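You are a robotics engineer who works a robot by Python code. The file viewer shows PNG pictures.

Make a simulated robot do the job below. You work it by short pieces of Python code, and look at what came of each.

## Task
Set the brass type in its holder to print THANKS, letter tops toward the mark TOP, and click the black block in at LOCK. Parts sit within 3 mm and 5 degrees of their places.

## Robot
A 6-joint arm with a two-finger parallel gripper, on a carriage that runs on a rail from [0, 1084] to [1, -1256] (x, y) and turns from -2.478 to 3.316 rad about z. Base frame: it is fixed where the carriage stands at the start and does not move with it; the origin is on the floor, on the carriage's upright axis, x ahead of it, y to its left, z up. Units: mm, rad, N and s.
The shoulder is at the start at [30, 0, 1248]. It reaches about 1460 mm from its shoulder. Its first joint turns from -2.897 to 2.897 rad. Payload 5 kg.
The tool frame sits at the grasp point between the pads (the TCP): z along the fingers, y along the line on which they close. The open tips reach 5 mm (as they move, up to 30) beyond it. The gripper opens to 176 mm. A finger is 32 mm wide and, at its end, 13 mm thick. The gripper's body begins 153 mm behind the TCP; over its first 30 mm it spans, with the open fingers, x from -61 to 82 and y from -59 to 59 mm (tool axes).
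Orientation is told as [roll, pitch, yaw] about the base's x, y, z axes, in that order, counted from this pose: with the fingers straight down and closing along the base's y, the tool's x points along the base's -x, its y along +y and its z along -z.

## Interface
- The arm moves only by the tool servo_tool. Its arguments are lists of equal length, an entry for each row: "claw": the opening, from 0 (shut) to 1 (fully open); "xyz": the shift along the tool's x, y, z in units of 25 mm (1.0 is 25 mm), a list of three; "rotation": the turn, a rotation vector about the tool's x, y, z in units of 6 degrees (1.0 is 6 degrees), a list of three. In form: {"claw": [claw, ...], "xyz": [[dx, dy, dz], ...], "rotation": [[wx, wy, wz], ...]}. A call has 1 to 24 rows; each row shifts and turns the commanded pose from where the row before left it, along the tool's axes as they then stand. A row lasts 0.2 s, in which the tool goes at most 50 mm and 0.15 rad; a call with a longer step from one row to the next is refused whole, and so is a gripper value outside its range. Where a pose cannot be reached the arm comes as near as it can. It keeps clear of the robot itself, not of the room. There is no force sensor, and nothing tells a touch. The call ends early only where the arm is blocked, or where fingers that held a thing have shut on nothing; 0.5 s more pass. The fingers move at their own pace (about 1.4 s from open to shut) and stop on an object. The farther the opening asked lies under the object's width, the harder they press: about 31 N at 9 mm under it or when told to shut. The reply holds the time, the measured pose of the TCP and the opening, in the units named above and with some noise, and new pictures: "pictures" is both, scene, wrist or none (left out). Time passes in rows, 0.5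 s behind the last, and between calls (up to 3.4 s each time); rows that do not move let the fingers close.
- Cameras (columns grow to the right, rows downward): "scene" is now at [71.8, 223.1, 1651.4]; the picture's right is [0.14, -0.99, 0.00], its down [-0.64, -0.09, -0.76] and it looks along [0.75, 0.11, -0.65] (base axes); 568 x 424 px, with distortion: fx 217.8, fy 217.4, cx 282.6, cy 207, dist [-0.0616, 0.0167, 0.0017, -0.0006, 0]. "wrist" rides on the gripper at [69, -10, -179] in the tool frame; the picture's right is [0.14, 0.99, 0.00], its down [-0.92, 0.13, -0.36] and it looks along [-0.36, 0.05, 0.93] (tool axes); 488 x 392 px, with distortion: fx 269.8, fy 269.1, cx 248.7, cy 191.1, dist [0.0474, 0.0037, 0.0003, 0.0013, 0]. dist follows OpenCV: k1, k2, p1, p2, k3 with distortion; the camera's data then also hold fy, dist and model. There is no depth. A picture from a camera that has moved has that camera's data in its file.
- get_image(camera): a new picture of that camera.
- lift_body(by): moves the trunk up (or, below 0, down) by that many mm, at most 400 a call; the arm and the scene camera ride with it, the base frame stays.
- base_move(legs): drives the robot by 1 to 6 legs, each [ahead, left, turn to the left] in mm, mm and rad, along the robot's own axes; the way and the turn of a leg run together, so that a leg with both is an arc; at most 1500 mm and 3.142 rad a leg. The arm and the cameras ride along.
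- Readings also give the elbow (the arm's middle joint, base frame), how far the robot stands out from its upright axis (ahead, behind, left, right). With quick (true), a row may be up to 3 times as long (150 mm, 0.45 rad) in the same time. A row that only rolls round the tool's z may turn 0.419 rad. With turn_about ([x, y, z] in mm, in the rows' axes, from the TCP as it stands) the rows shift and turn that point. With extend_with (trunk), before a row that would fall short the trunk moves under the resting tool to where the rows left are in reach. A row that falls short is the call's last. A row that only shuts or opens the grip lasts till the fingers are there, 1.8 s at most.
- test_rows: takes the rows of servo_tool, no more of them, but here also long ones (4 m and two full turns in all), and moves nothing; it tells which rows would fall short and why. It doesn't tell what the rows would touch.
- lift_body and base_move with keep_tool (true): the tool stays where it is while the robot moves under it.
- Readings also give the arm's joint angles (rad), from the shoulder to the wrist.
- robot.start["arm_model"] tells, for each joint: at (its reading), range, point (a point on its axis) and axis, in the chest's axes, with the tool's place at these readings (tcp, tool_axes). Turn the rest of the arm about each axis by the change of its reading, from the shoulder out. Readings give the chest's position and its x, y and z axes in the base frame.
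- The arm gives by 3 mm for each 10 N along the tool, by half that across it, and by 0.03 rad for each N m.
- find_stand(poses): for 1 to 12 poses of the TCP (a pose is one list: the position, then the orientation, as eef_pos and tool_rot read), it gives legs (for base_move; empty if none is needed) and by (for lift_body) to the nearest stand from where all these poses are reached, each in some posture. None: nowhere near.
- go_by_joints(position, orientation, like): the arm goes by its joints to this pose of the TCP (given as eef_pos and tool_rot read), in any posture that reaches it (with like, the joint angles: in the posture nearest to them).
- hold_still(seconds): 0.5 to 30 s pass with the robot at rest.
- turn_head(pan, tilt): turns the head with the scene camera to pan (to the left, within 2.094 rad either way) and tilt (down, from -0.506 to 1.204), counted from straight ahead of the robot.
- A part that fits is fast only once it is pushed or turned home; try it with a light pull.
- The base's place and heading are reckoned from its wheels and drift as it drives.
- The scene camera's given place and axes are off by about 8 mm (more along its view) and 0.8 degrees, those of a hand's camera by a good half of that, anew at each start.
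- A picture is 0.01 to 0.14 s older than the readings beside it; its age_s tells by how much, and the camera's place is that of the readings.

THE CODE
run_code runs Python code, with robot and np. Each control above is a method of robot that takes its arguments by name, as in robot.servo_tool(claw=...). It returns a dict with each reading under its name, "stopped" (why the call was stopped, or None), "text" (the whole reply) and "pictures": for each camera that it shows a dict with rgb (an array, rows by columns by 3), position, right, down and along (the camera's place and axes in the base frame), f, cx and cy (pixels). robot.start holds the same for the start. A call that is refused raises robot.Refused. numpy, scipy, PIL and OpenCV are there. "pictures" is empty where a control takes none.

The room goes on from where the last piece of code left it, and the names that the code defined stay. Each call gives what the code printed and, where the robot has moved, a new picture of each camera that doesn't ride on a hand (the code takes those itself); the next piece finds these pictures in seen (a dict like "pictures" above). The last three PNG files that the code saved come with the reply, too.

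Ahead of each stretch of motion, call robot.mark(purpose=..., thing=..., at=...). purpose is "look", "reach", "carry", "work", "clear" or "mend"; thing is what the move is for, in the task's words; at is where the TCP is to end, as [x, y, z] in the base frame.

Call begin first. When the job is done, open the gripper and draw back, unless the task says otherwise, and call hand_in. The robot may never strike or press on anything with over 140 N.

Request:
begin()

```text
The code runs in /workdir/runs/start0.
time_s: 0.0
eef_pos: [612.6, -298.7, 1159.8]
tool_rot: [0.0, 0.0, 0.0]
width: 175.9
joint angles: [0.475, 0.431, 0.0, 1.995, 0.0, 0.716, -0.475]
elbow: [308.5, -140.3, 1819.3]
trunk travel left (down, up): [-215.0, 135.0]
robot x, y, heading: [-2.3, -0.4, 0.001]
stands out: [684.0, 247.0, 1314.0, 1486.0]
chest position: [0.4, 0.2, 1248.4]
chest axes: [[1.0, 0.0, 0.0], [0.0, 1.0, 0.0], [0.0, 0.0, 1.0]]
head pan, tilt: [0.143, 0.705]
at 0 s; pictures: scene
```

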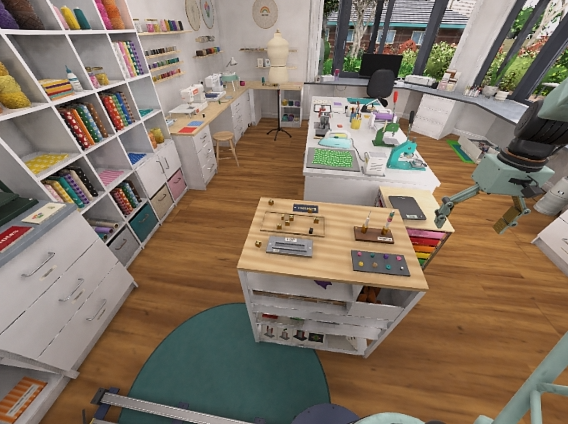

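```python
import json
from PIL import Image
s=robot.start
for k,v in s.items():
    if k!='pictures': print(k, v)
for k,p in s['pictures'].items():
    print(k,{a:b for a,b in p.items() if a!='rgb'})
r=robot.get_image(camera='scene')
p=r['pictures']['scene']
im=Image.fromarray(p['rgb'])
im.crop((220,180,440,310)).resize((1320,780),Image.LANCZOS).save('a.png')
r=robot.get_image(camera='wrist')
p=r['pictures']['wrist']
print({a:b for a,b in p.items() if a!='rgb'})
Image.fromarray(p['rgb']).resize((976,784),Image.LANCZOS).save('b.png')
```

```text
stopped None
text time_s: 0.0
eef_pos: [612.6, -298.7, 1159.8]
tool_rot: [0.0, 0.0, 0.0]
width: 175.9
joint angles: [0.475, 0.431, 0.0, 1.995, 0.0, 0.716, -0.475]
elbow: [308.5, -140.3, 1819.3]
trunk travel left (down, up): [-215.0, 135.0]
robot x, y, heading: [-2.3, -0.4, 0.001]
stands out: [684.0, 247.0, 1314.0, 1486.0]
chest position: [0.4, 0.2, 1248.4]
chest axes: [[1.0, 0.0, 0.0], [0.0, 1.0, 0.0], [0.0, 0.0, 1.0]]
head pan, tilt: [0.143, 0.705]
time_s 0.0
eef_pos [612.6, -298.7, 1159.8]
tool_rot [0.0, 0.0, 0.0]
width 175.9
joint angles [0.475, 0.431, 0.0, 1.995, 0.0, 0.716, -0.475]
elbow [308.5, -140.3, 1819.3]
trunk travel left (down, up) [-215.0, 135.0]
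robot x, y, heading [-2.3, -0.4, 0.001]
stands out [684.0, 247.0, 1314.0, 1486.0]
chest position [0.4, 0.2, 1248.4]
chest axes [[1.0, 0.0, 0.0], [0.0, 1.0, 0.0], [0.0, 0.0, 1.0]]
head pan, tilt [0.143, 0.705]
arm_model {'at': [0.47473, 0.43127, 0.0, 1.99561, -0.00017, 0.71471, -0.47473], 'range': [[-2.86234, 2.86234], [-1.46608, 2.05949], [0.0, 0.0], [0.03491, 2.56563], [-2.86234, 2.86234], [-2.00713, 2.00713], [-3.00197, 3.00197]], 'point': [[30.0, 0.0, -178.0], [30.0, 0.0, 0.0], [102.5, -37.2, 177.0], [307.9, -142.8, 571.3], [425.9, -203.4, 487.1], [612.4, -299.2, 245.5], [612.4, -299.3, 175.5]], 'axis': [[0.0, 0.0, -1.0], [0.4571, 0.8894, 0.0], [0.0, 0.0, 0.0], [0.4571, 0.8894, 0.0], [0.583, -0.2996, -0.7552], [0.457, 0.8895, -0.0001], [0.0, -0.0001, -1.0]], 'slides': [False, False, False, False, False, False, False], 'tcp': [612.4, -299.3, -87.5], 'tool_axes': [[-1.0, -0.0001, 0.0], [-0.0001, 1.0, -0.0001], [0.0, -0.0001, -1.0]]}
scene {'position': array([  71.8,  223.1, 1651.4]), 'right': array([ 0.1422, -0.9898,  0.    ]), 'down': array([-0.6419, -0.0922, -0.7612]), 'along': array([ 0.7535,  0.1082, -0.6485]), 'f': 217.8, 'cx': 282.6, 'cy': 207.0, 'fy': 217.4, 'dist': array([-0.0616,  0.0167,  0.0017, -0.0006,  0.    ]), 'model': 'radial', 'age_s': 0.086}
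wrist {'position': array([ 543.5, -307.8, 1339.4]), 'right': array([-1.391e-01,  9.903e-01, -6.000e-04]), 'down': array([0.9235, 0.1299, 0.361 ]), 'along': array([ 0.3575,  0.0496, -0.9325]), 'f': 269.8, 'cx': 248.7, 'cy': 191.1, 'fy': 269.1, 'dist': array([0.0474, 0.0037, 0.0003, 0.0013, 0.    ]), 'model': 'radial', 'age_s': 0.101}
{'position': array([ 543.5, -307.8, 1339.4]), 'right': array([-1.391e-01,  9.903e-01, -6.000e-04]), 'down': array([0.9235, 0.1299, 0.361 ]), 'along': array([ 0.3575,  0.0496, -0.9325]), 'f': 269.8, 'cx': 248.7, 'cy': 191.1, 'fy': 269.1, 'dist': array([0.0474, 0.0037, 0.0003, 0.0013, 0.    ]), 'model': 'radial', 'age_s': 0.101}
at 0 s; pictures: a.png, b.png
```

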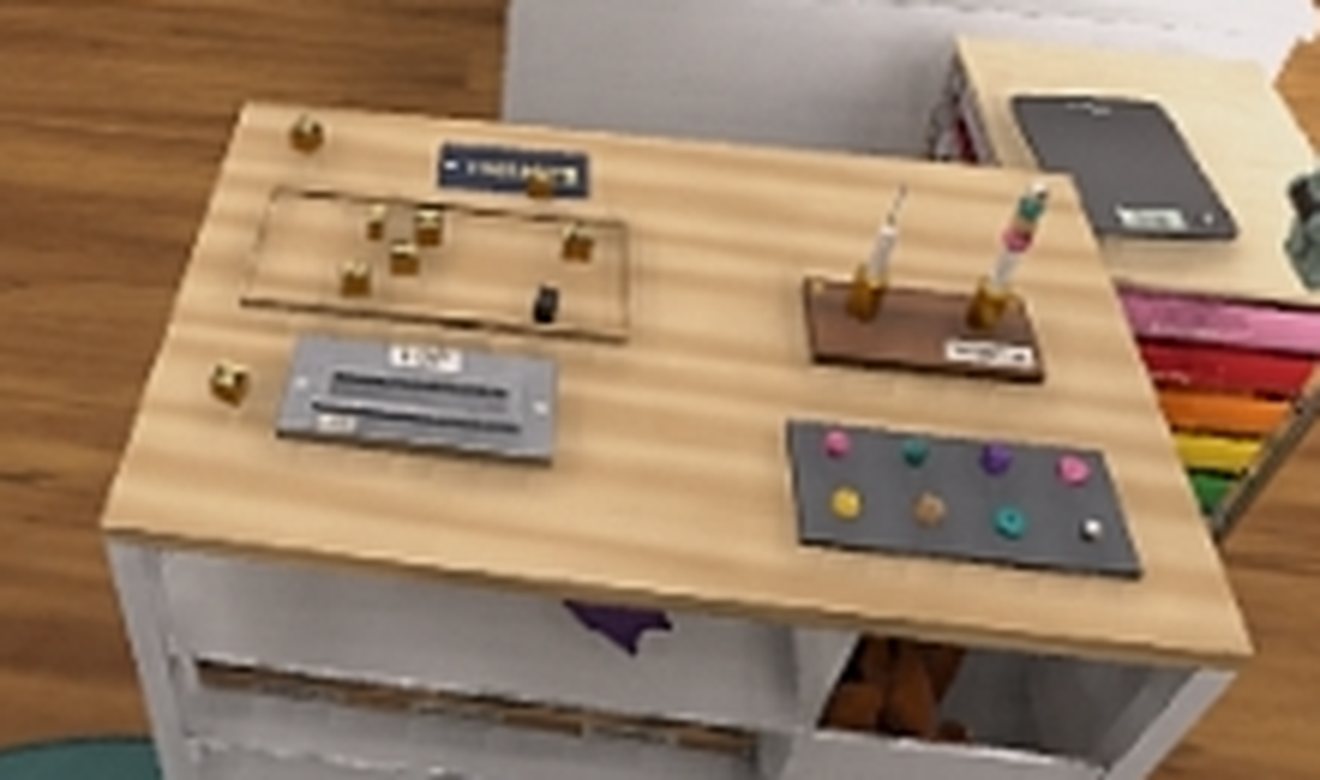

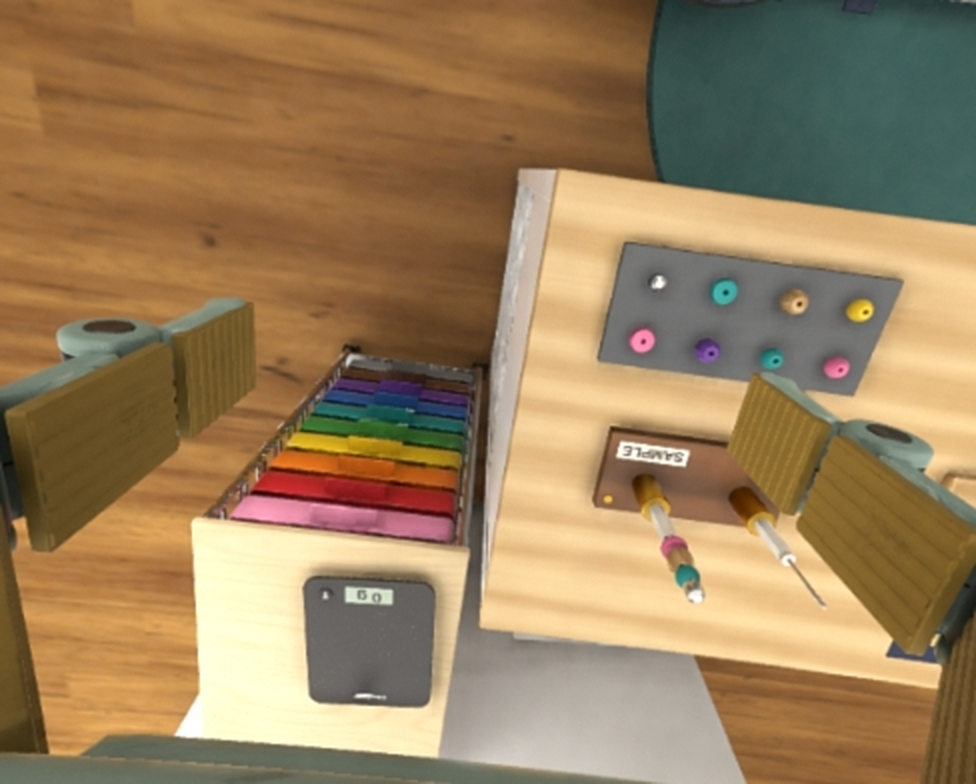

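```python
import cv2
from scipy.spatial.transform import Rotation as Rot
def K(p): return np.array([[p['f'],0,p['cx']],[0,p['fy'],p['cy']],[0,0,1.]])
def Rc(p): return np.array([p['right'],p['down'],p['along']]).T
def ray(p,uv):
    n=cv2.undistortPoints(np.array(uv,float).reshape(-1,1,2),K(p),np.array(p['dist'])).reshape(-1,2)
    d=(Rc(p)@np.c_[n,np.ones(len(n))].T).T
    d/=np.linalg.norm(d,axis=1)[:,None]
    return d if np.ndim(uv)>1 else d[0]
def onz(p,uv,z):
    d=ray(p,uv); o=np.array(p['position'])
    if d.ndim==1: return o+d*(z-o[2])/d[2]
    return o+d*((z-o[2])/d[:,2])[:,None]
def proj(p,X):
    X=np.array(X,float); Y=(X.reshape(-1,3)-p['position'])@Rc(p)
    uv,_=cv2.projectPoints(Y,np.zeros(3),np.zeros(3),K(p),np.array(p['dist']))
    uv=uv.reshape(-1,2)
    return uv if X.ndim>1 else uv[0]
def tri(obs):
    A=np.zeros((3,3));b=np.zeros(3)
    for p,uv in obs:
        d=ray(p,uv);M=np.eye(3)-np.outer(d,d);A+=M;b+=M@p['position']
    X=np.linalg.solve(A,b)
    return X,[np.round(proj(p,X)-uv,1) for p,uv in obs]
S0=robot.get_image(camera='scene')['pictures']['scene']
W0=robot.get_image(camera='wrist')['pictures']['wrist']
def sc(u,v): return [220+(u+.5)/6-.5,180+(v+.5)/6-.5]
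def wr(u,v): return [(u+.5)/2-.5,(v+.5)/2-.5]
for a,b in [((1140,575),(625,242)),((800,543),(902,280)),((1102,450),(598,360)),((1252,652),(556,170)),((1070,175),(481,627)),((1072,467),(642,340)),((845,503),(860,310))]:
    print(tri([(S0,sc(*a)),(W0,wr(*b))]))
```

```text
(array([ 584.02319806, -201.6263317 ,  917.99165896]), [array([1.4, 1.6]), array([2.1, 4.2])])
(array([584.78289934,  15.63099674, 911.62404919]), [array([0.7, 1.4]), array([1.7, 3.5])])
(array([ 680.79861836, -201.9970488 ,  919.45812758]), [array([1.2, 1.8]), array([2.1, 4.7])])
(array([ 541.16725144, -261.48422543,  911.92676044]), [array([1.8, 1.5]), array([2.6, 4.4])])
(array([ 997.87529826, -261.03305221,  903.6904234 ]), [array([0.3, 2. ]), array([0.6, 5.7])])
(array([ 656.91027384, -172.84444676,  927.11406365]), [array([1.2, 1.8]), array([2.1, 4.7])])
(array([610.44873822, -13.92835543, 923.86779365]), [array([0.8, 1.6]), array([1.9, 4. ])])
at 0 s; pictures: none, as the robot has not moved
```

```python
for n,a in dict(h1=(298,337),h2=(558,360),h3=(550,460),h4=(277,432),slotL=(325,393),slotR=(515,410),t1=(280,190),t2=(628,220),t3=(628,338),t4=(243,302),a=(305,137),b=(540,188),c=(376,225),d=(428,228),e=(403,262),f=(355,281),g=(577,245),blk=(545,305),h=(230,385),sign=(515,170),c1=(105,527),c2=(245,103)).items():
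    print(n,onz(S0,sc(*a),915).round(0))
```

```text
h1 [720. 377. 915.]
h2 [725. 182. 915.]
h3 [633. 184. 915.]
h4 [630. 375. 915.]
slotL [670. 348. 915.]
slotR [674. 211. 915.]
t1 [882. 424. 915.]
t2 [887. 131. 915.]
t3 [754. 131. 915.]
t4 [750. 426. 915.]
a [956. 416. 915.]
b [916. 205. 915.]
c [851. 337. 915.]
d [853. 294. 915.]
e [811. 309. 915.]
f [785. 344. 915.]
g [851. 172. 915.]
blk [780. 195. 915.]
h [667. 417. 915.]
sign [937. 228. 915.]
c1 [537. 471. 915.]
c2 [997. 480. 915.]
at 0 s; pictures: none, as the robot has not moved
```

```python
R0=np.diag([-1.,1,-1])
def Rof(rpy): return Rot.from_euler('xyz',rpy).as_matrix()@R0
def Ryaw(deg): return Rof([0,0,np.radians(deg)])
cmd={'p':np.array(robot.start['eef_pos']),'R':Rof([0,0,0]),'c':1.0}
LOG=[]
def plan(wps,step=40,rstep=0.13,ease=True):
    # wps: list of (pos,R,claw[,step]); straight pieces, returns absolute poses
    out=[];p,R,c=cmd['p'],cmd['R'],cmd['c']
    for w in wps:
        p1=np.array(w[0],float);R1=R if w[1] is None else w[1];c1=c if w[2] is None else w[2]
        st=w[3] if len(w)>3 else step
        rv=Rot.from_matrix(R.T@R1).as_rotvec()
        n=max(1,int(np.ceil(np.linalg.norm(p1-p)/st)),int(np.ceil(np.linalg.norm(rv)/rstep)))
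        for i in range(1,n+1):
            t=i/n
            out.append((p+(p1-p)*t,R@Rot.from_rotvec(rv*t).as_matrix(),c1))
        p,R,c=p1,R1,c1
    return out
def rows(poses):
    p,R=cmd['p'],cmd['R'];cl=[];xyz=[];ro=[]
    for p1,R1,c in poses:
        xyz.append((R.T@(p1-p)/25).tolist());ro.append((Rot.from_matrix(R.T@R1).as_rotvec()/np.radians(6)).tolist());cl.append(float(c))
        p,R=p1,R1
    return dict(claw=cl,xyz=xyz,rotation=ro)
def run(poses,pictures='wrist'):
    r=None
    for i in range(0,len(poses),24):
        ch=poses[i:i+24]
        kw=rows(ch)
        if i+24>=len(poses) and pictures: kw['pictures']=pictures
        r=robot.servo_tool(**kw)
        cmd['p'],cmd['R'],cmd['c']=ch[-1]
        LOG.append(r)
        if r['stopped']:
            print('STOPPED',r['text']);break
    print('t',r['time_s'],'pos',r['eef_pos'],'cmd',cmd['p'].round(1),'rot',np.degrees(r['tool_rot']).round(2),'w',r['width'],'chest',r['chest position'])
    return r
def show(p,name='a.png',box=None,s=2):
    im=Image.fromarray(p['rgb'])
    if box: im=im.crop(box)
    im.resize((im.width*s,im.height*s),Image.BICUBIC).save(name)
ps=plan([((760,170,1065),Ryaw(90),1.0)])
print(robot.test_rows(**rows(ps))['text'])
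robot.mark(purpose='look',thing='brass type and holder',at=[760,170,1065])
r1=run(ps)
W1=r1['pictures']['wrist'];show(W1,s=3)
print(r1['text'])
```

```text
every row is in reach
t 3.2 pos [758.8, 170.3, 1066.0] cmd [ 760.  170. 1065.] rot [ 0.23  0.29 89.95] w 175.9 chest [0.5, 0.1, 1248.4]
time_s: 3.2
eef_pos: [758.8, 170.3, 1066.0]
tool_rot: [0.004, 0.005, 1.57]
width: 175.9
joint angles: [-0.23, 0.642, 0.0, 1.836, -0.003, 0.67, -1.339]
elbow: [444.1, 96.6, 1738.4]
joints allow a turn about the tool's z of: [4.363, -1.571]
trunk travel left (down, up): [-215.0, 135.0]
robot x, y, heading: [-2.3, -0.4, 0.001]
stands out: [880.0, 247.0, 1314.0, 1486.0]
chest position: [0.5, 0.1, 1248.4]
chest axes: [[1.0, -0.0001, -0.0001], [0.0001, 1.0, 0.0], [0.0001, 0.0, 1.0]]
head pan, tilt: [0.143, 0.705]
at 3 s; pictures: scene, a.png
```

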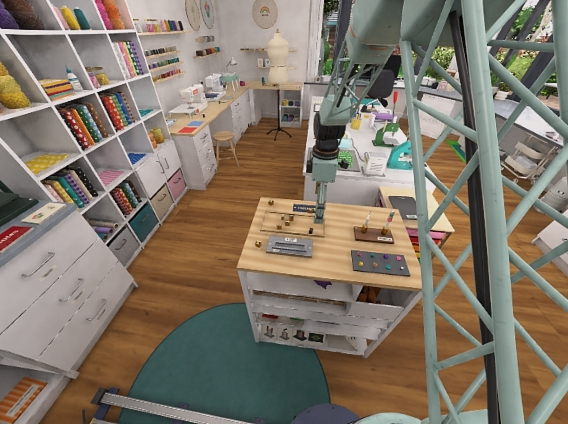

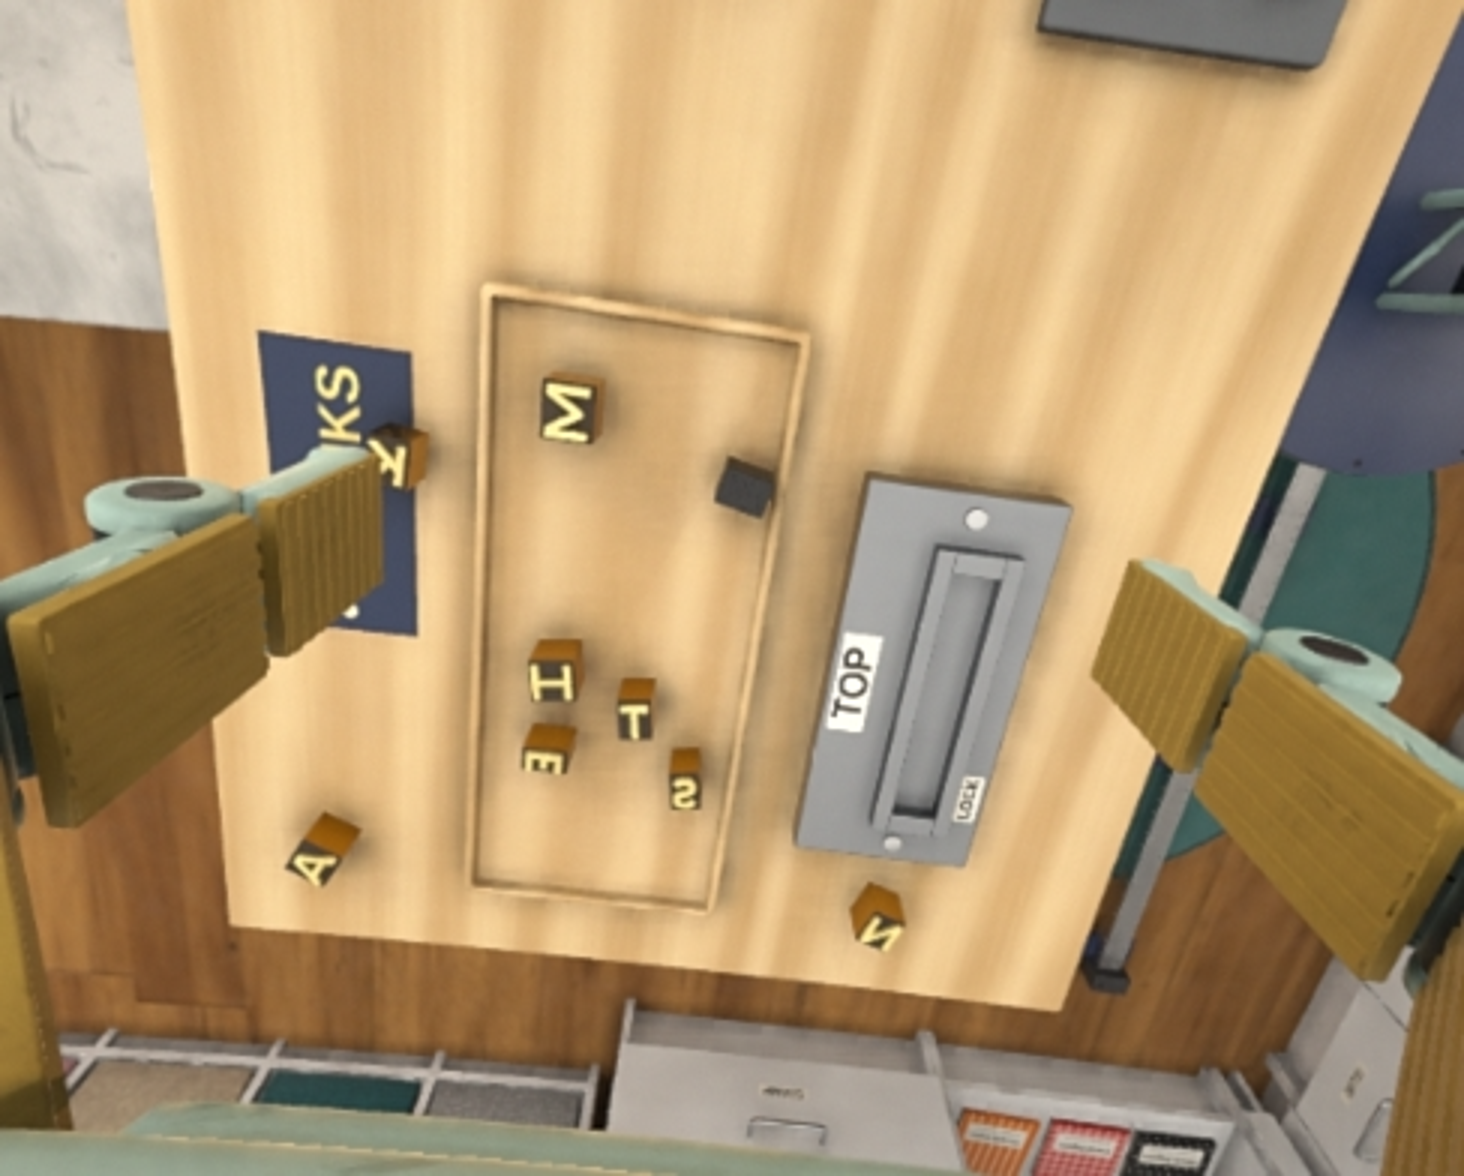

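```python
def grab(n=6,cam='wrist'):
    rs=[robot.get_image(camera=cam) for i in range(n)]
    ps=[r['pictures'][cam] for r in rs]
    p=dict(ps[0])
    p['rgb']=np.mean([q['rgb'].astype(float) for q in ps],0).round().astype(np.uint8)
    for k in ['position','right','down','along']: p[k]=np.mean([q[k] for q in ps],0)
    p['sd']=np.std([q['position'] for q in ps],0)
    p['keys']=list(rs[0].keys())
    return p
W1=grab();print({a:b for a,b in W1.items() if a!='rgb'})
def w3(u,v): return [(u+.5)/3-.5,(v+.5)/3-.5]
print(tri([(W0,wr(902,280)),(W1,w3(1321,67))]))
print(tri([(W0,wr(853,394)),(W1,w3(1039,30))]))
print(tri([(W0,wr(888,655)),(W1,w3(259,330))]))
print(tri([(W0,wr(950,474)),(W1,w3(809,333))]))
def ortho(p,x0,x1,y0,y1,z,s=4,name=None,grid=None):
    xs=np.arange(x1,x0,-1/s);ys=np.arange(y1,y0,-1/s)
    X,Y=np.meshgrid(xs,ys,indexing='ij')
    P=(np.c_[X.ravel(),Y.ravel(),np.full(X.size,z)]-p['position'])@Rc(p)
    a=P[:,0]/P[:,2];b=P[:,1]/P[:,2];k1,k2,p1,p2,k3=p['dist'];r2=a*a+b*b;f=1+k1*r2+k2*r2*r2
    u=p['f']*(a*f+2*p1*a*b+p2*(r2+2*a*a))+p['cx'];v=p['fy']*(b*f+p1*(r2+2*b*b)+2*p2*a*b)+p['cy']
    im=cv2.remap(p['rgb'],u.reshape(X.shape).astype(np.float32),v.reshape(X.shape).astype(np.float32),cv2.INTER_CUBIC)
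    if grid:
        im=im.copy()
        for x in np.arange(np.ceil(x0/grid)*grid,x1,grid):
            r=int(round((x1-x)*s));cv2.line(im,(0,r),(12,r),(255,0,0),1);cv2.putText(im,'%d'%x,(14,r+4),0,0.4,(255,0,0),1)
            for y in np.arange(np.ceil(y0/grid)*grid,y1,grid):
                cv2.circle(im,(int(round((y1-y)*s)),r),1,(255,0,0),-1)
        for y in np.arange(np.ceil(y0/grid)*grid,y1,grid):
            c=int(round((y1-y)*s));cv2.line(im,(c,0),(c,12),(255,0,0),1);cv2.putText(im,'%d'%y,(c-12,24),0,0.4,(255,0,0),1)
    if name: Image.fromarray(im).save(name)
    return im
ortho(W1,610,990,110,460,935,s=4,name='a.png',grid=20);
show(W1,'b.png',(240,140,380,330),7)
show(W1,'c.png',(80,110,270,310),7)
```

```text
{'position': array([ 769.8,  101.3, 1244.2]), 'right': array([-0.9904, -0.1386,  0.0061]), 'down': array([-0.1271,  0.9244,  0.3597]), 'along': array([-0.0555,  0.3554, -0.9331]), 'f': 269.8, 'cx': 248.7, 'cy': 191.1, 'fy': 269.1, 'dist': array([0.0474, 0.0037, 0.0003, 0.0013, 0.    ]), 'model': 'radial', 'age_s': 0.105, 'sd': array([1.13686838e-13, 0.00000000e+00, 0.00000000e+00]), 'keys': ['stopped', 'text', 'taken', 'pictures']}
(array([579.59174612,  14.17341465, 908.13805576]), [array([ 0.6, -0.4]), array([-0.6, -0.5])])
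(array([677.5942999 ,  14.60056085, 906.63314638]), [array([ 0.1, -0. ]), array([-0., -0.])])
(array([954.96522589, 155.00782375, 902.34465056]), [array([-0.2,  0.5]), array([1. , 0.4])])
(array([739.72164064, 123.9023581 , 906.23584907]), [array([ 0.1, -0.1]), array([-0.1, -0.1])])
at 3 s; pictures: a.png, b.png, c.png
```

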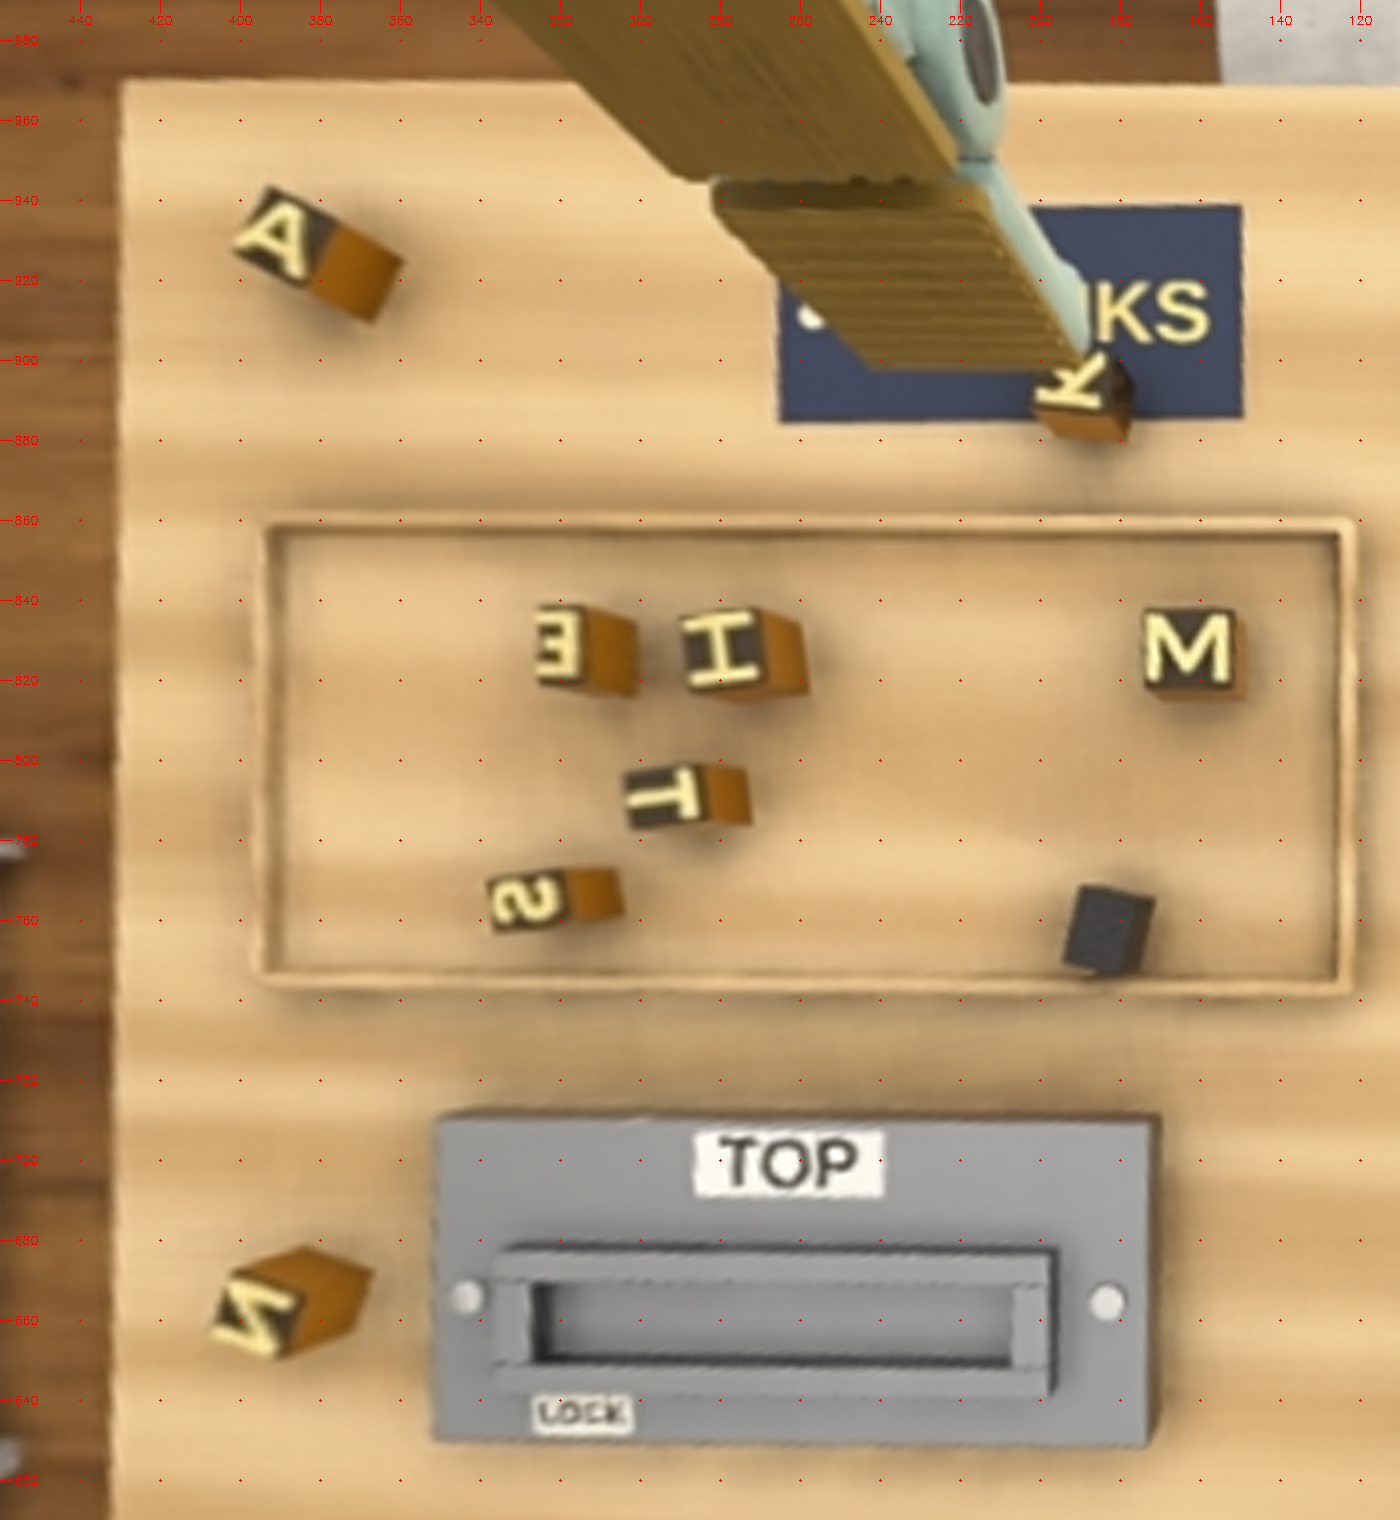

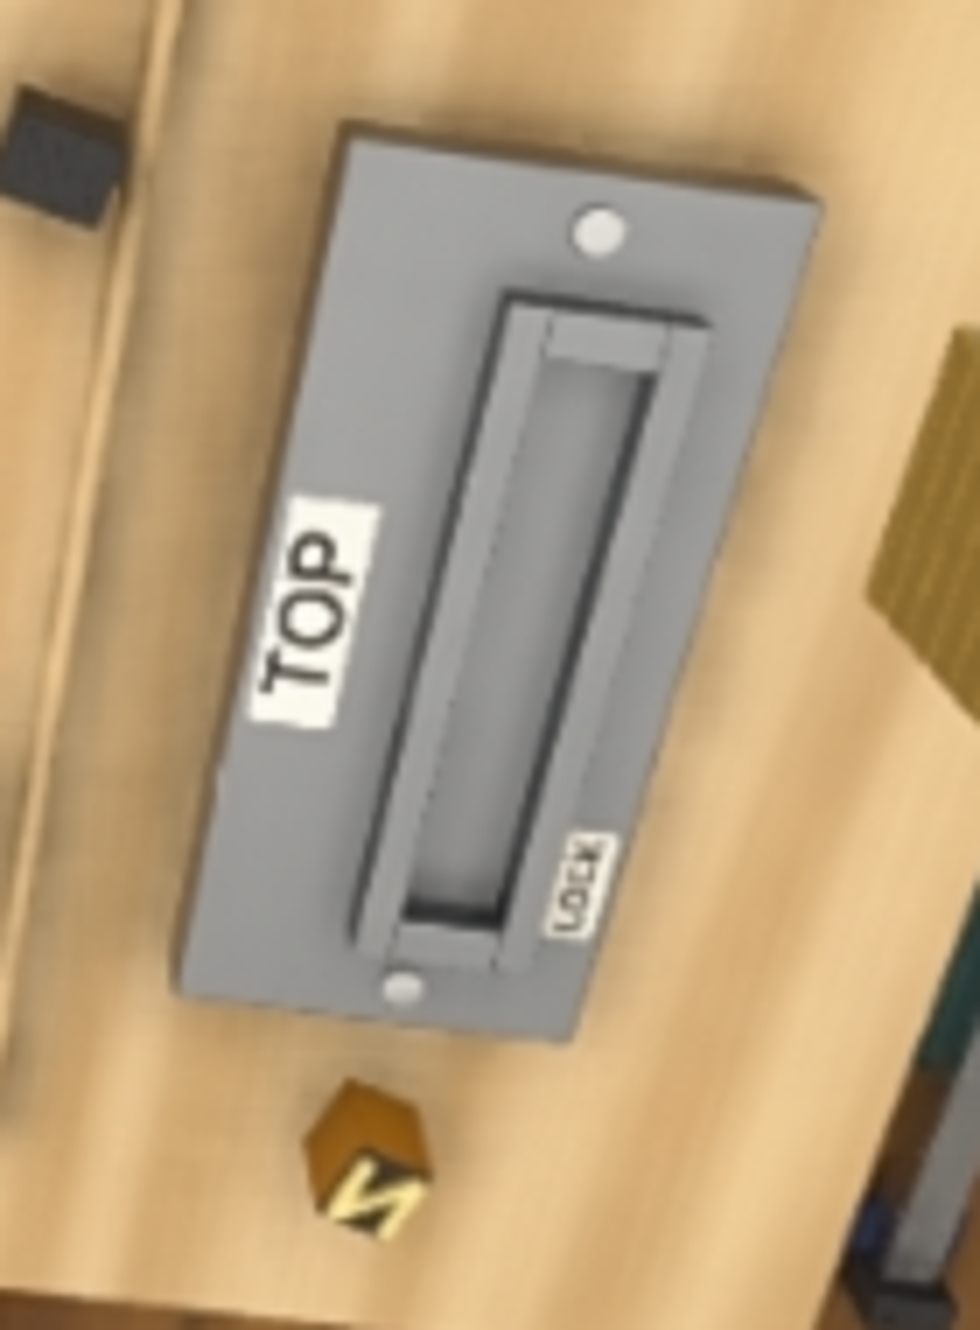

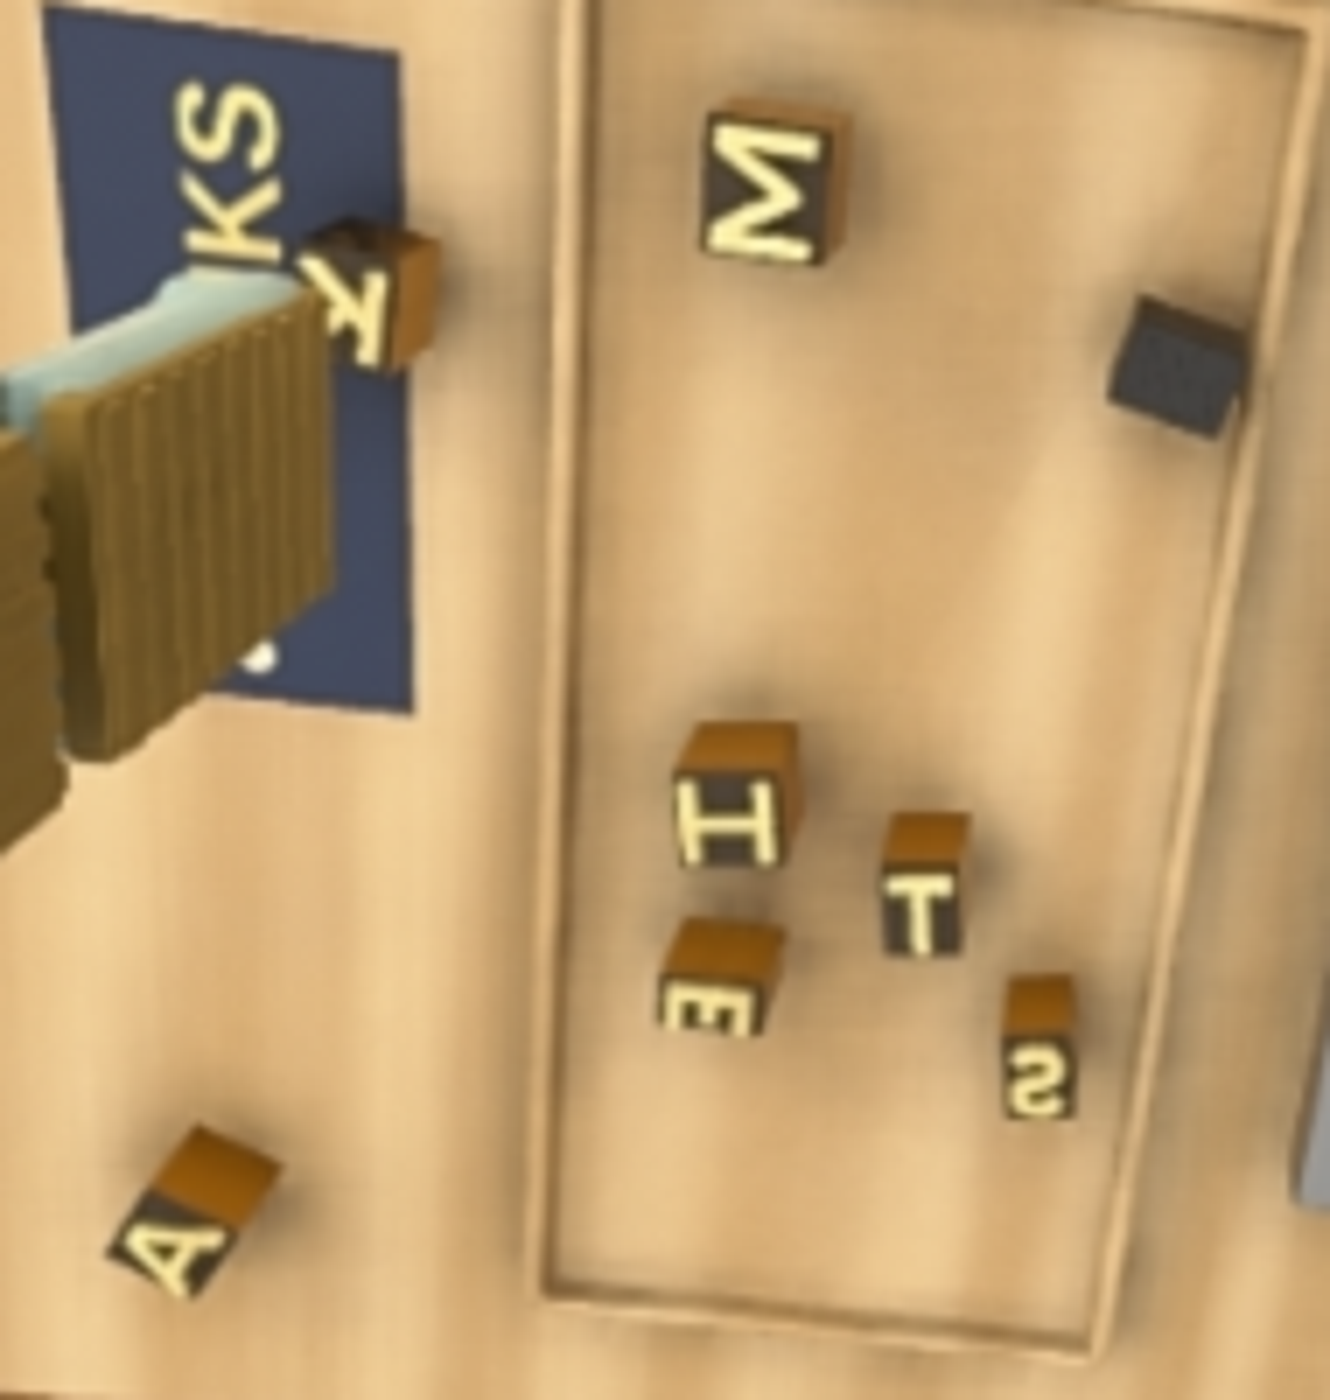

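```python
a=robot.get_image(camera='wrist');b=robot.get_image(camera='wrist')
print(a['text'],a['taken'],np.std(a['pictures']['wrist']['rgb'].astype(float)-b['pictures']['wrist']['rgb']))
for r in (robot.start,r1):
    p=r['pictures']['wrist'];R=Rof(r['tool_rot'])
    print(R.T@(p['position']-r['eef_pos']));print((R.T@Rc(p)).T.round(4))
show(W1,'a.png',(60,135,150,235),10)
show(W1,'b.png',(350,175,440,275),10)
ortho(W1,740,860,250,350,926,s=10,name='c.png',grid=10);
```

```text
taken  1.1093039623153866
[  69.1   -9.1 -179.6]
[[ 1.391e-01  9.903e-01  6.000e-04]
 [-9.235e-01  1.299e-01 -3.610e-01]
 [-3.575e-01  4.960e-02  9.325e-01]]
[  69.88135243  -10.34344524 -177.89561468]
[[ 0.1394  0.9903 -0.0014]
 [-0.9225  0.1293 -0.3638]
 [-0.36    0.0521  0.9315]]
at 3 s; pictures: a.png, b.png, c.png
```

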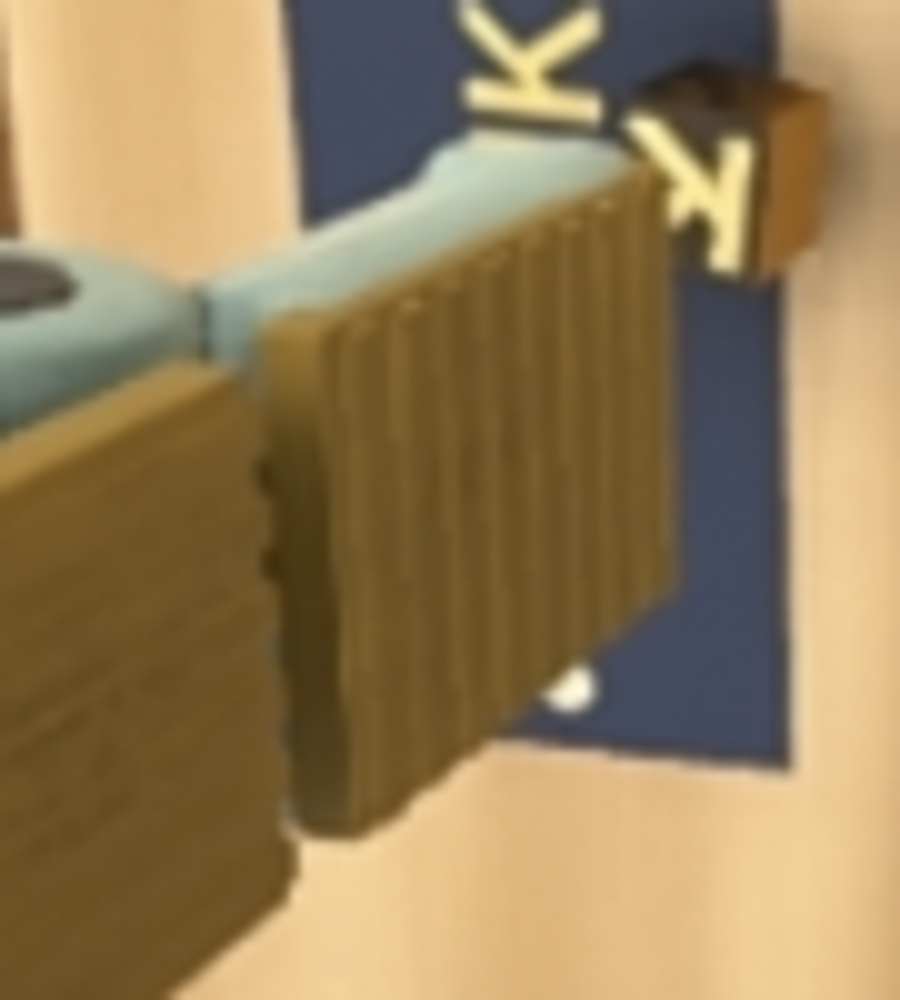

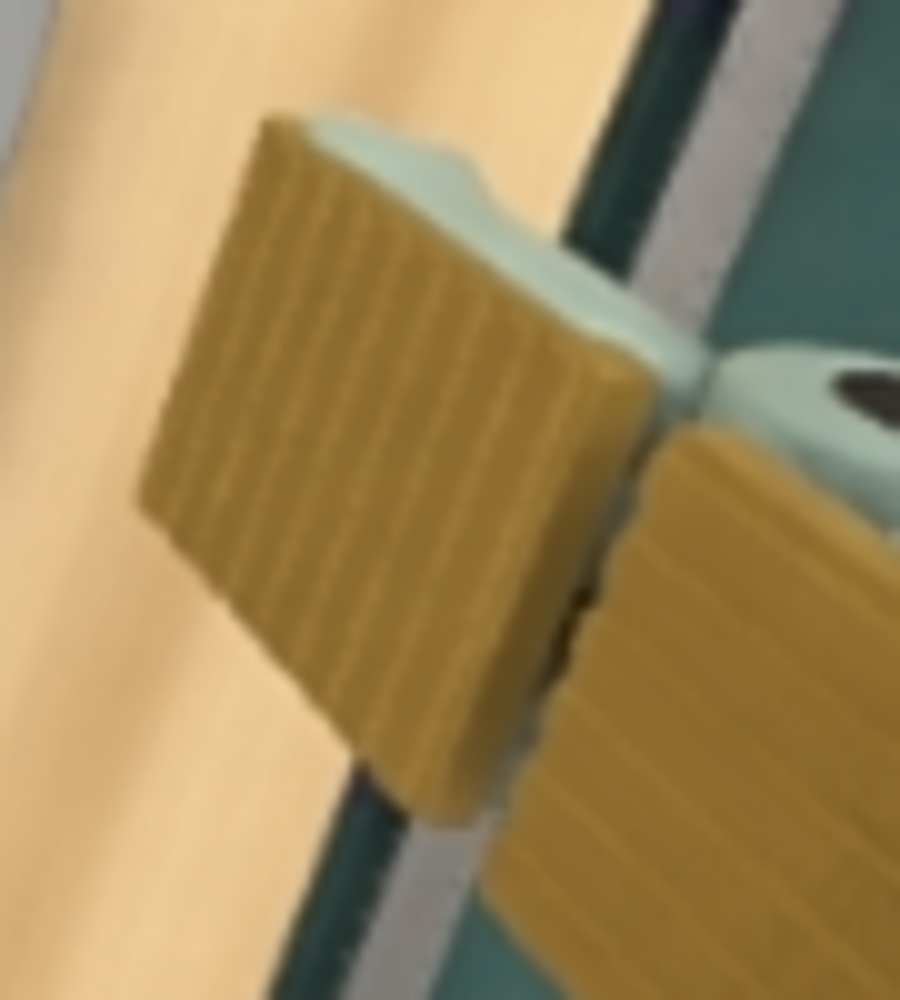

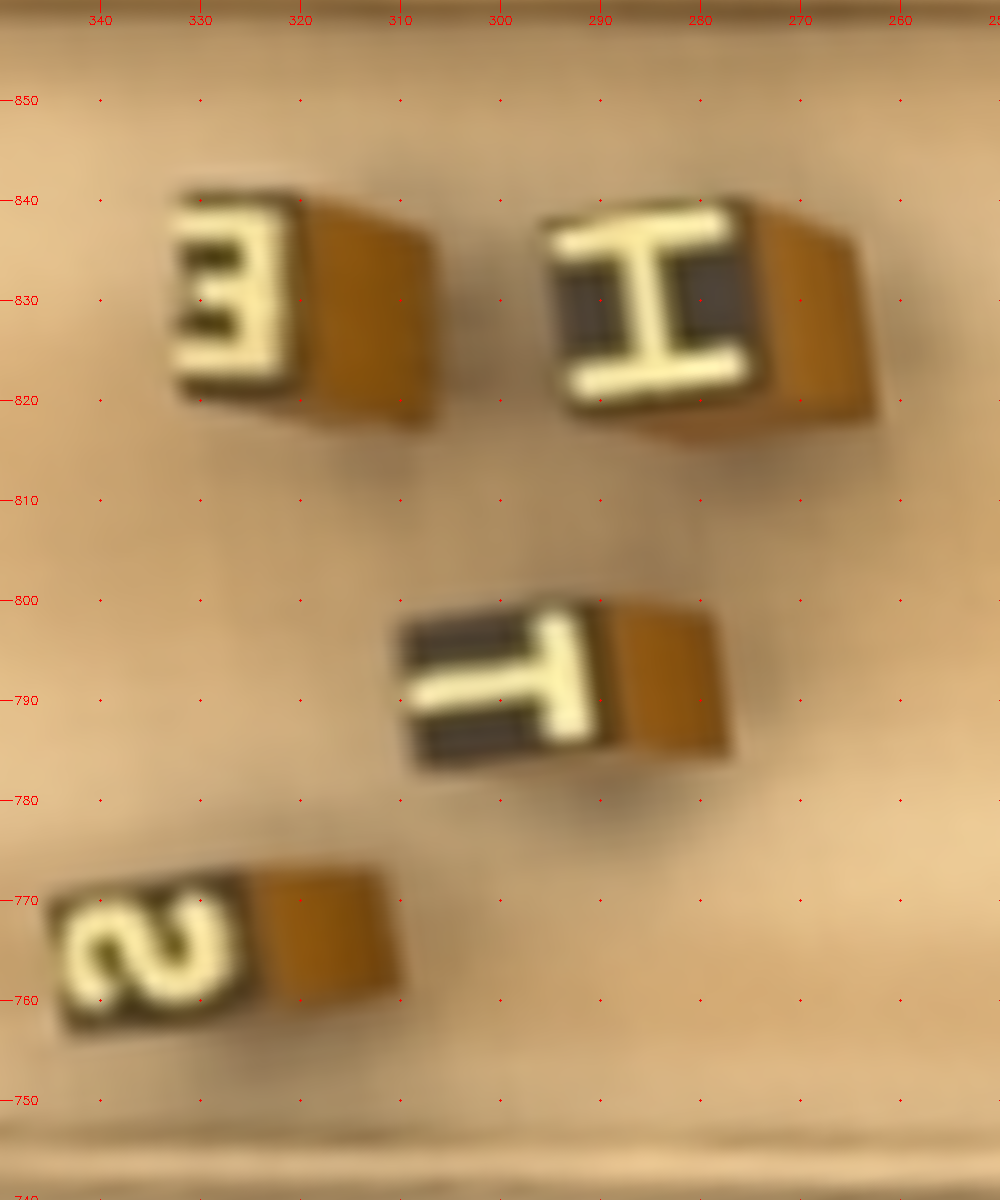

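```python
from scipy.optimize import least_squares
def orth(M):
    u,s,vt=np.linalg.svd(M);return u@vt
Rtc0=orth(R0.T@Rc(robot.start['pictures']['wrist']));ttc0=np.array([69.2,-9.7,-178.8])
def toolcam(he=np.zeros(6)):
    p=dict(W1);R=Rot.from_rotvec(he[3:]).as_matrix()@Rtc0
    p['position']=ttc0+he[:3];p['right'],p['down'],p['along']=R.T;return p
def cr(x0,y0,s): return lambda u,v:[x0+(u+.5)/s-.5,y0+(v+.5)/s-.5]
L=cr(60,135,10);Rr=cr(350,175,10)
fo=[(-88,L(664,165)),(-88,L(680,590)),(-88,L(330,335)),(-88,L(358,838)),(88,Rr(265,118)),(88,Rr(135,503)),(88,Rr(612,375)),(88,Rr(428,828))]
tc=toolcam()
for y,uv in fo:
    d=ray(tc,uv);print((tc['position']+d*(y-tc['position'][1])/d[1]).round(1))
```

```text
[ 15.7 -88.    6.7]
[-16.6 -88.    7.5]
[ 15.8 -88.  -35.7]
[-14.6 -88.  -36.4]
[16.1 88.   1.4]
[-14.9  88.    1.6]
[ 16.6  88.  -41.2]
[-13.7  88.  -40.8]
at 3 s; pictures: none, as the robot has not moved
```

```python
def tx(yaw): return Ryaw(yaw)[:,0]
pT=np.array([791.5,299,0])-5*tx(7)
robot.mark(purpose='reach',thing='brass type T',at=[pT[0],pT[1],943])
r2=run(plan([((pT[0],pT[1],990),Ryaw(7),32/176)]))
W2=grab();show(W2,s=3)
```

```text
t 6.1 pos [797.1, 299.1, 989.4] cmd [796.5 299.6 990. ] rot [-0.11  0.06  6.93] w 31.8 chest [0.5, 0.0, 1248.4]
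at 6 s; pictures: scene, a.png
```

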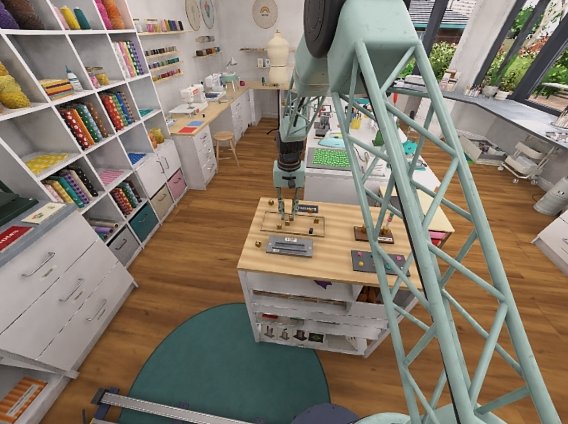

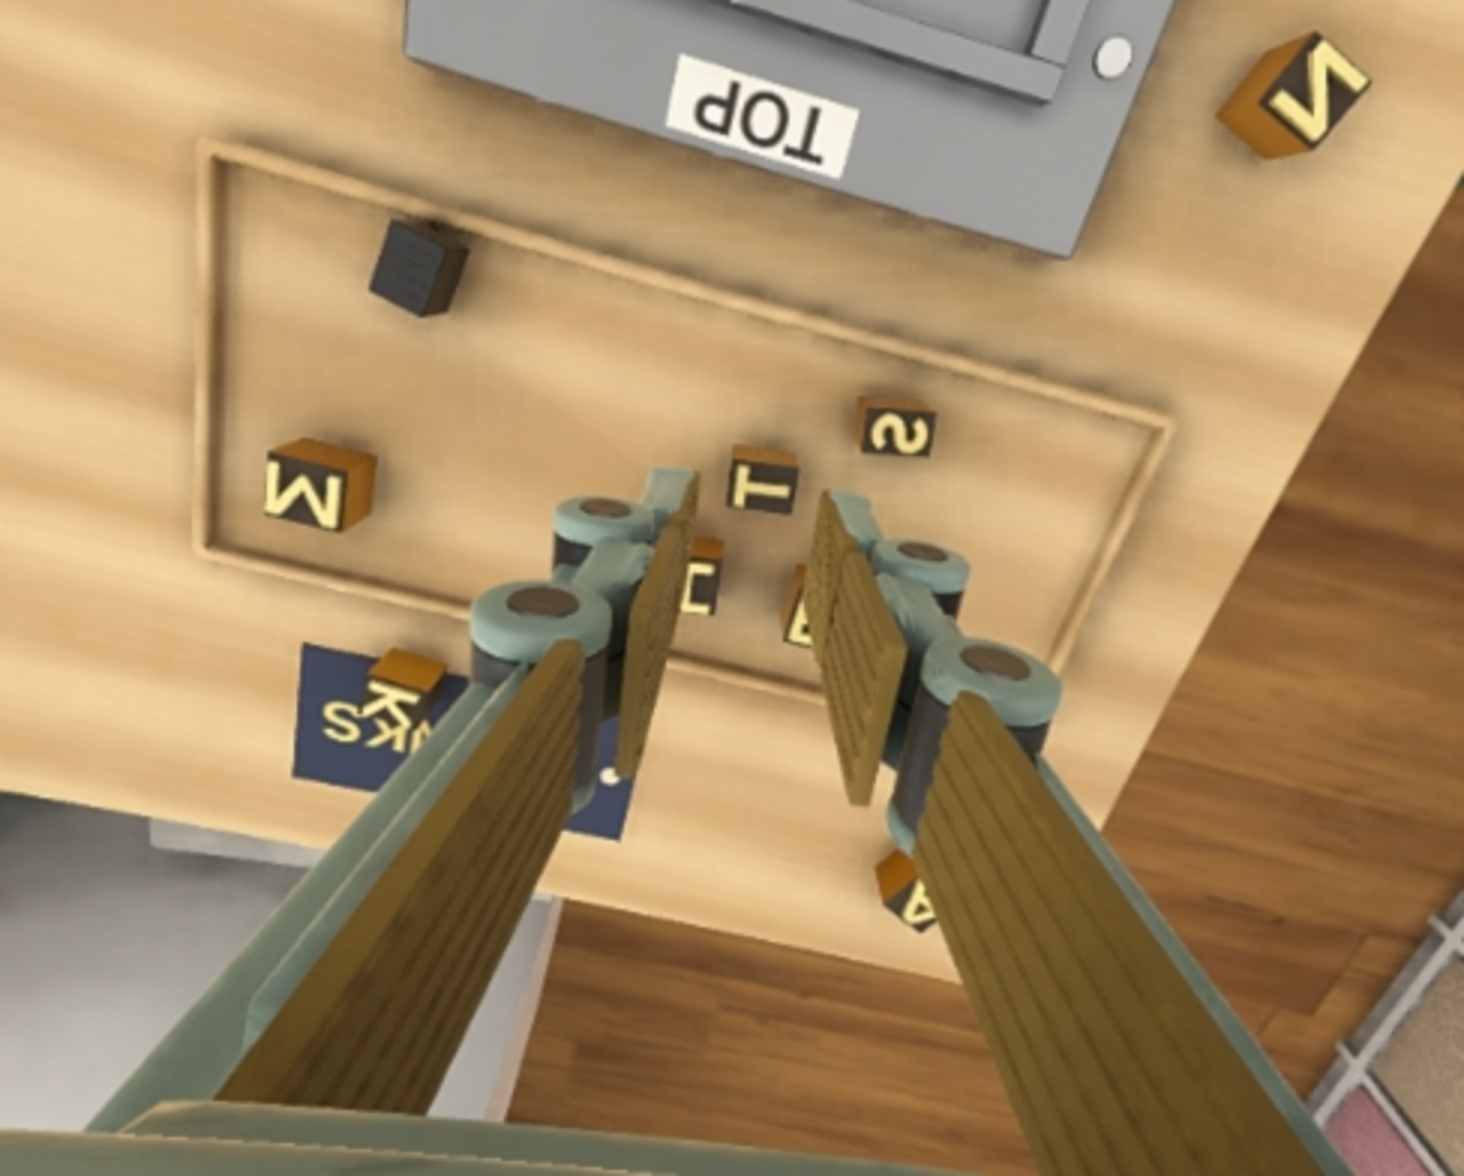

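```python
for n,a,b in [('screwL',(892,843),(1113,57)),('trayFR',(484,285),(199,554)),('trayNR',(809,333),(201,141)),('hFR',(869,477),(405,55)),('hFL',(795,845),(1072,256)),('signFR',(259,330),(292,776)),('signNR',(411,352),(303,643)),('M',(567,412),(302,494)),('T',(634,711),(742,486)),('S',(684,793),(899,433)),('N',(881,934),(1320,90)),('TOP',(855,681),(759,119))]:
    print(n,tri([(W1,w3(*a)),(W2,w3(*b))]))
ortho(W2,640,990,110,460,924,s=4,name='a.png',grid=20);
show(W2,'b.png',(200,125,320,225),10)
show(W2,'c.png',(110,60,170,120),14)
```

```text
screwL (array([655.96283657, 364.71652314, 907.54586637]), [array([0.4, 0.1]), array([-0.4,  1. ])])
trayFR (array([868.62502662, 124.42333527, 905.870534  ]), [array([-0.5,  0.1]), array([-0.1, -0.6])])
trayNR (array([740.10495804, 124.05667114, 906.56813049]), [array([-0.4,  0. ]), array([-0.2, -0.7])])
hFR (array([704.58469461, 177.98366538, 909.19102667]), [array([ 0.2, -0. ]), array([0. , 0.5])])
hFL (array([703.97468616, 376.40766745, 902.92701312]), [array([ 0.2, -0. ]), array([-0.1,  0.4])])
signFR (array([960.13853407, 156.00533069, 896.31835237]), [array([-0.7,  0.2]), array([-0.1, -0.7])])
signNR (array([900.51139948, 155.56543206, 895.90664754]), [array([-0.4,  0.1]), array([-0.1, -0.5])])
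M (array([830.33585553, 165.14575467, 925.15492432]), [array([-0.4,  0.1]), array([-0.1, -0.5])])
T (array([792.73247385, 296.19371643, 924.09281014]), [array([-0.4,  0.1]), array([-0.1, -0.6])])
S (array([765.07636458, 339.04765238, 921.30124462]), [array([-0.2,  0. ]), array([-0. , -0.2])])
N (array([651.21358872, 420.56301508, 910.47932221]), [array([0.5, 0.1]), array([-0.5,  1.1])])
TOP (array([692.99538754, 274.80171507, 909.6945556 ]), [array([-0.2, -0. ]), array([ 0. , -0.4])])
at 6 s; pictures: a.png, b.png, c.png
```

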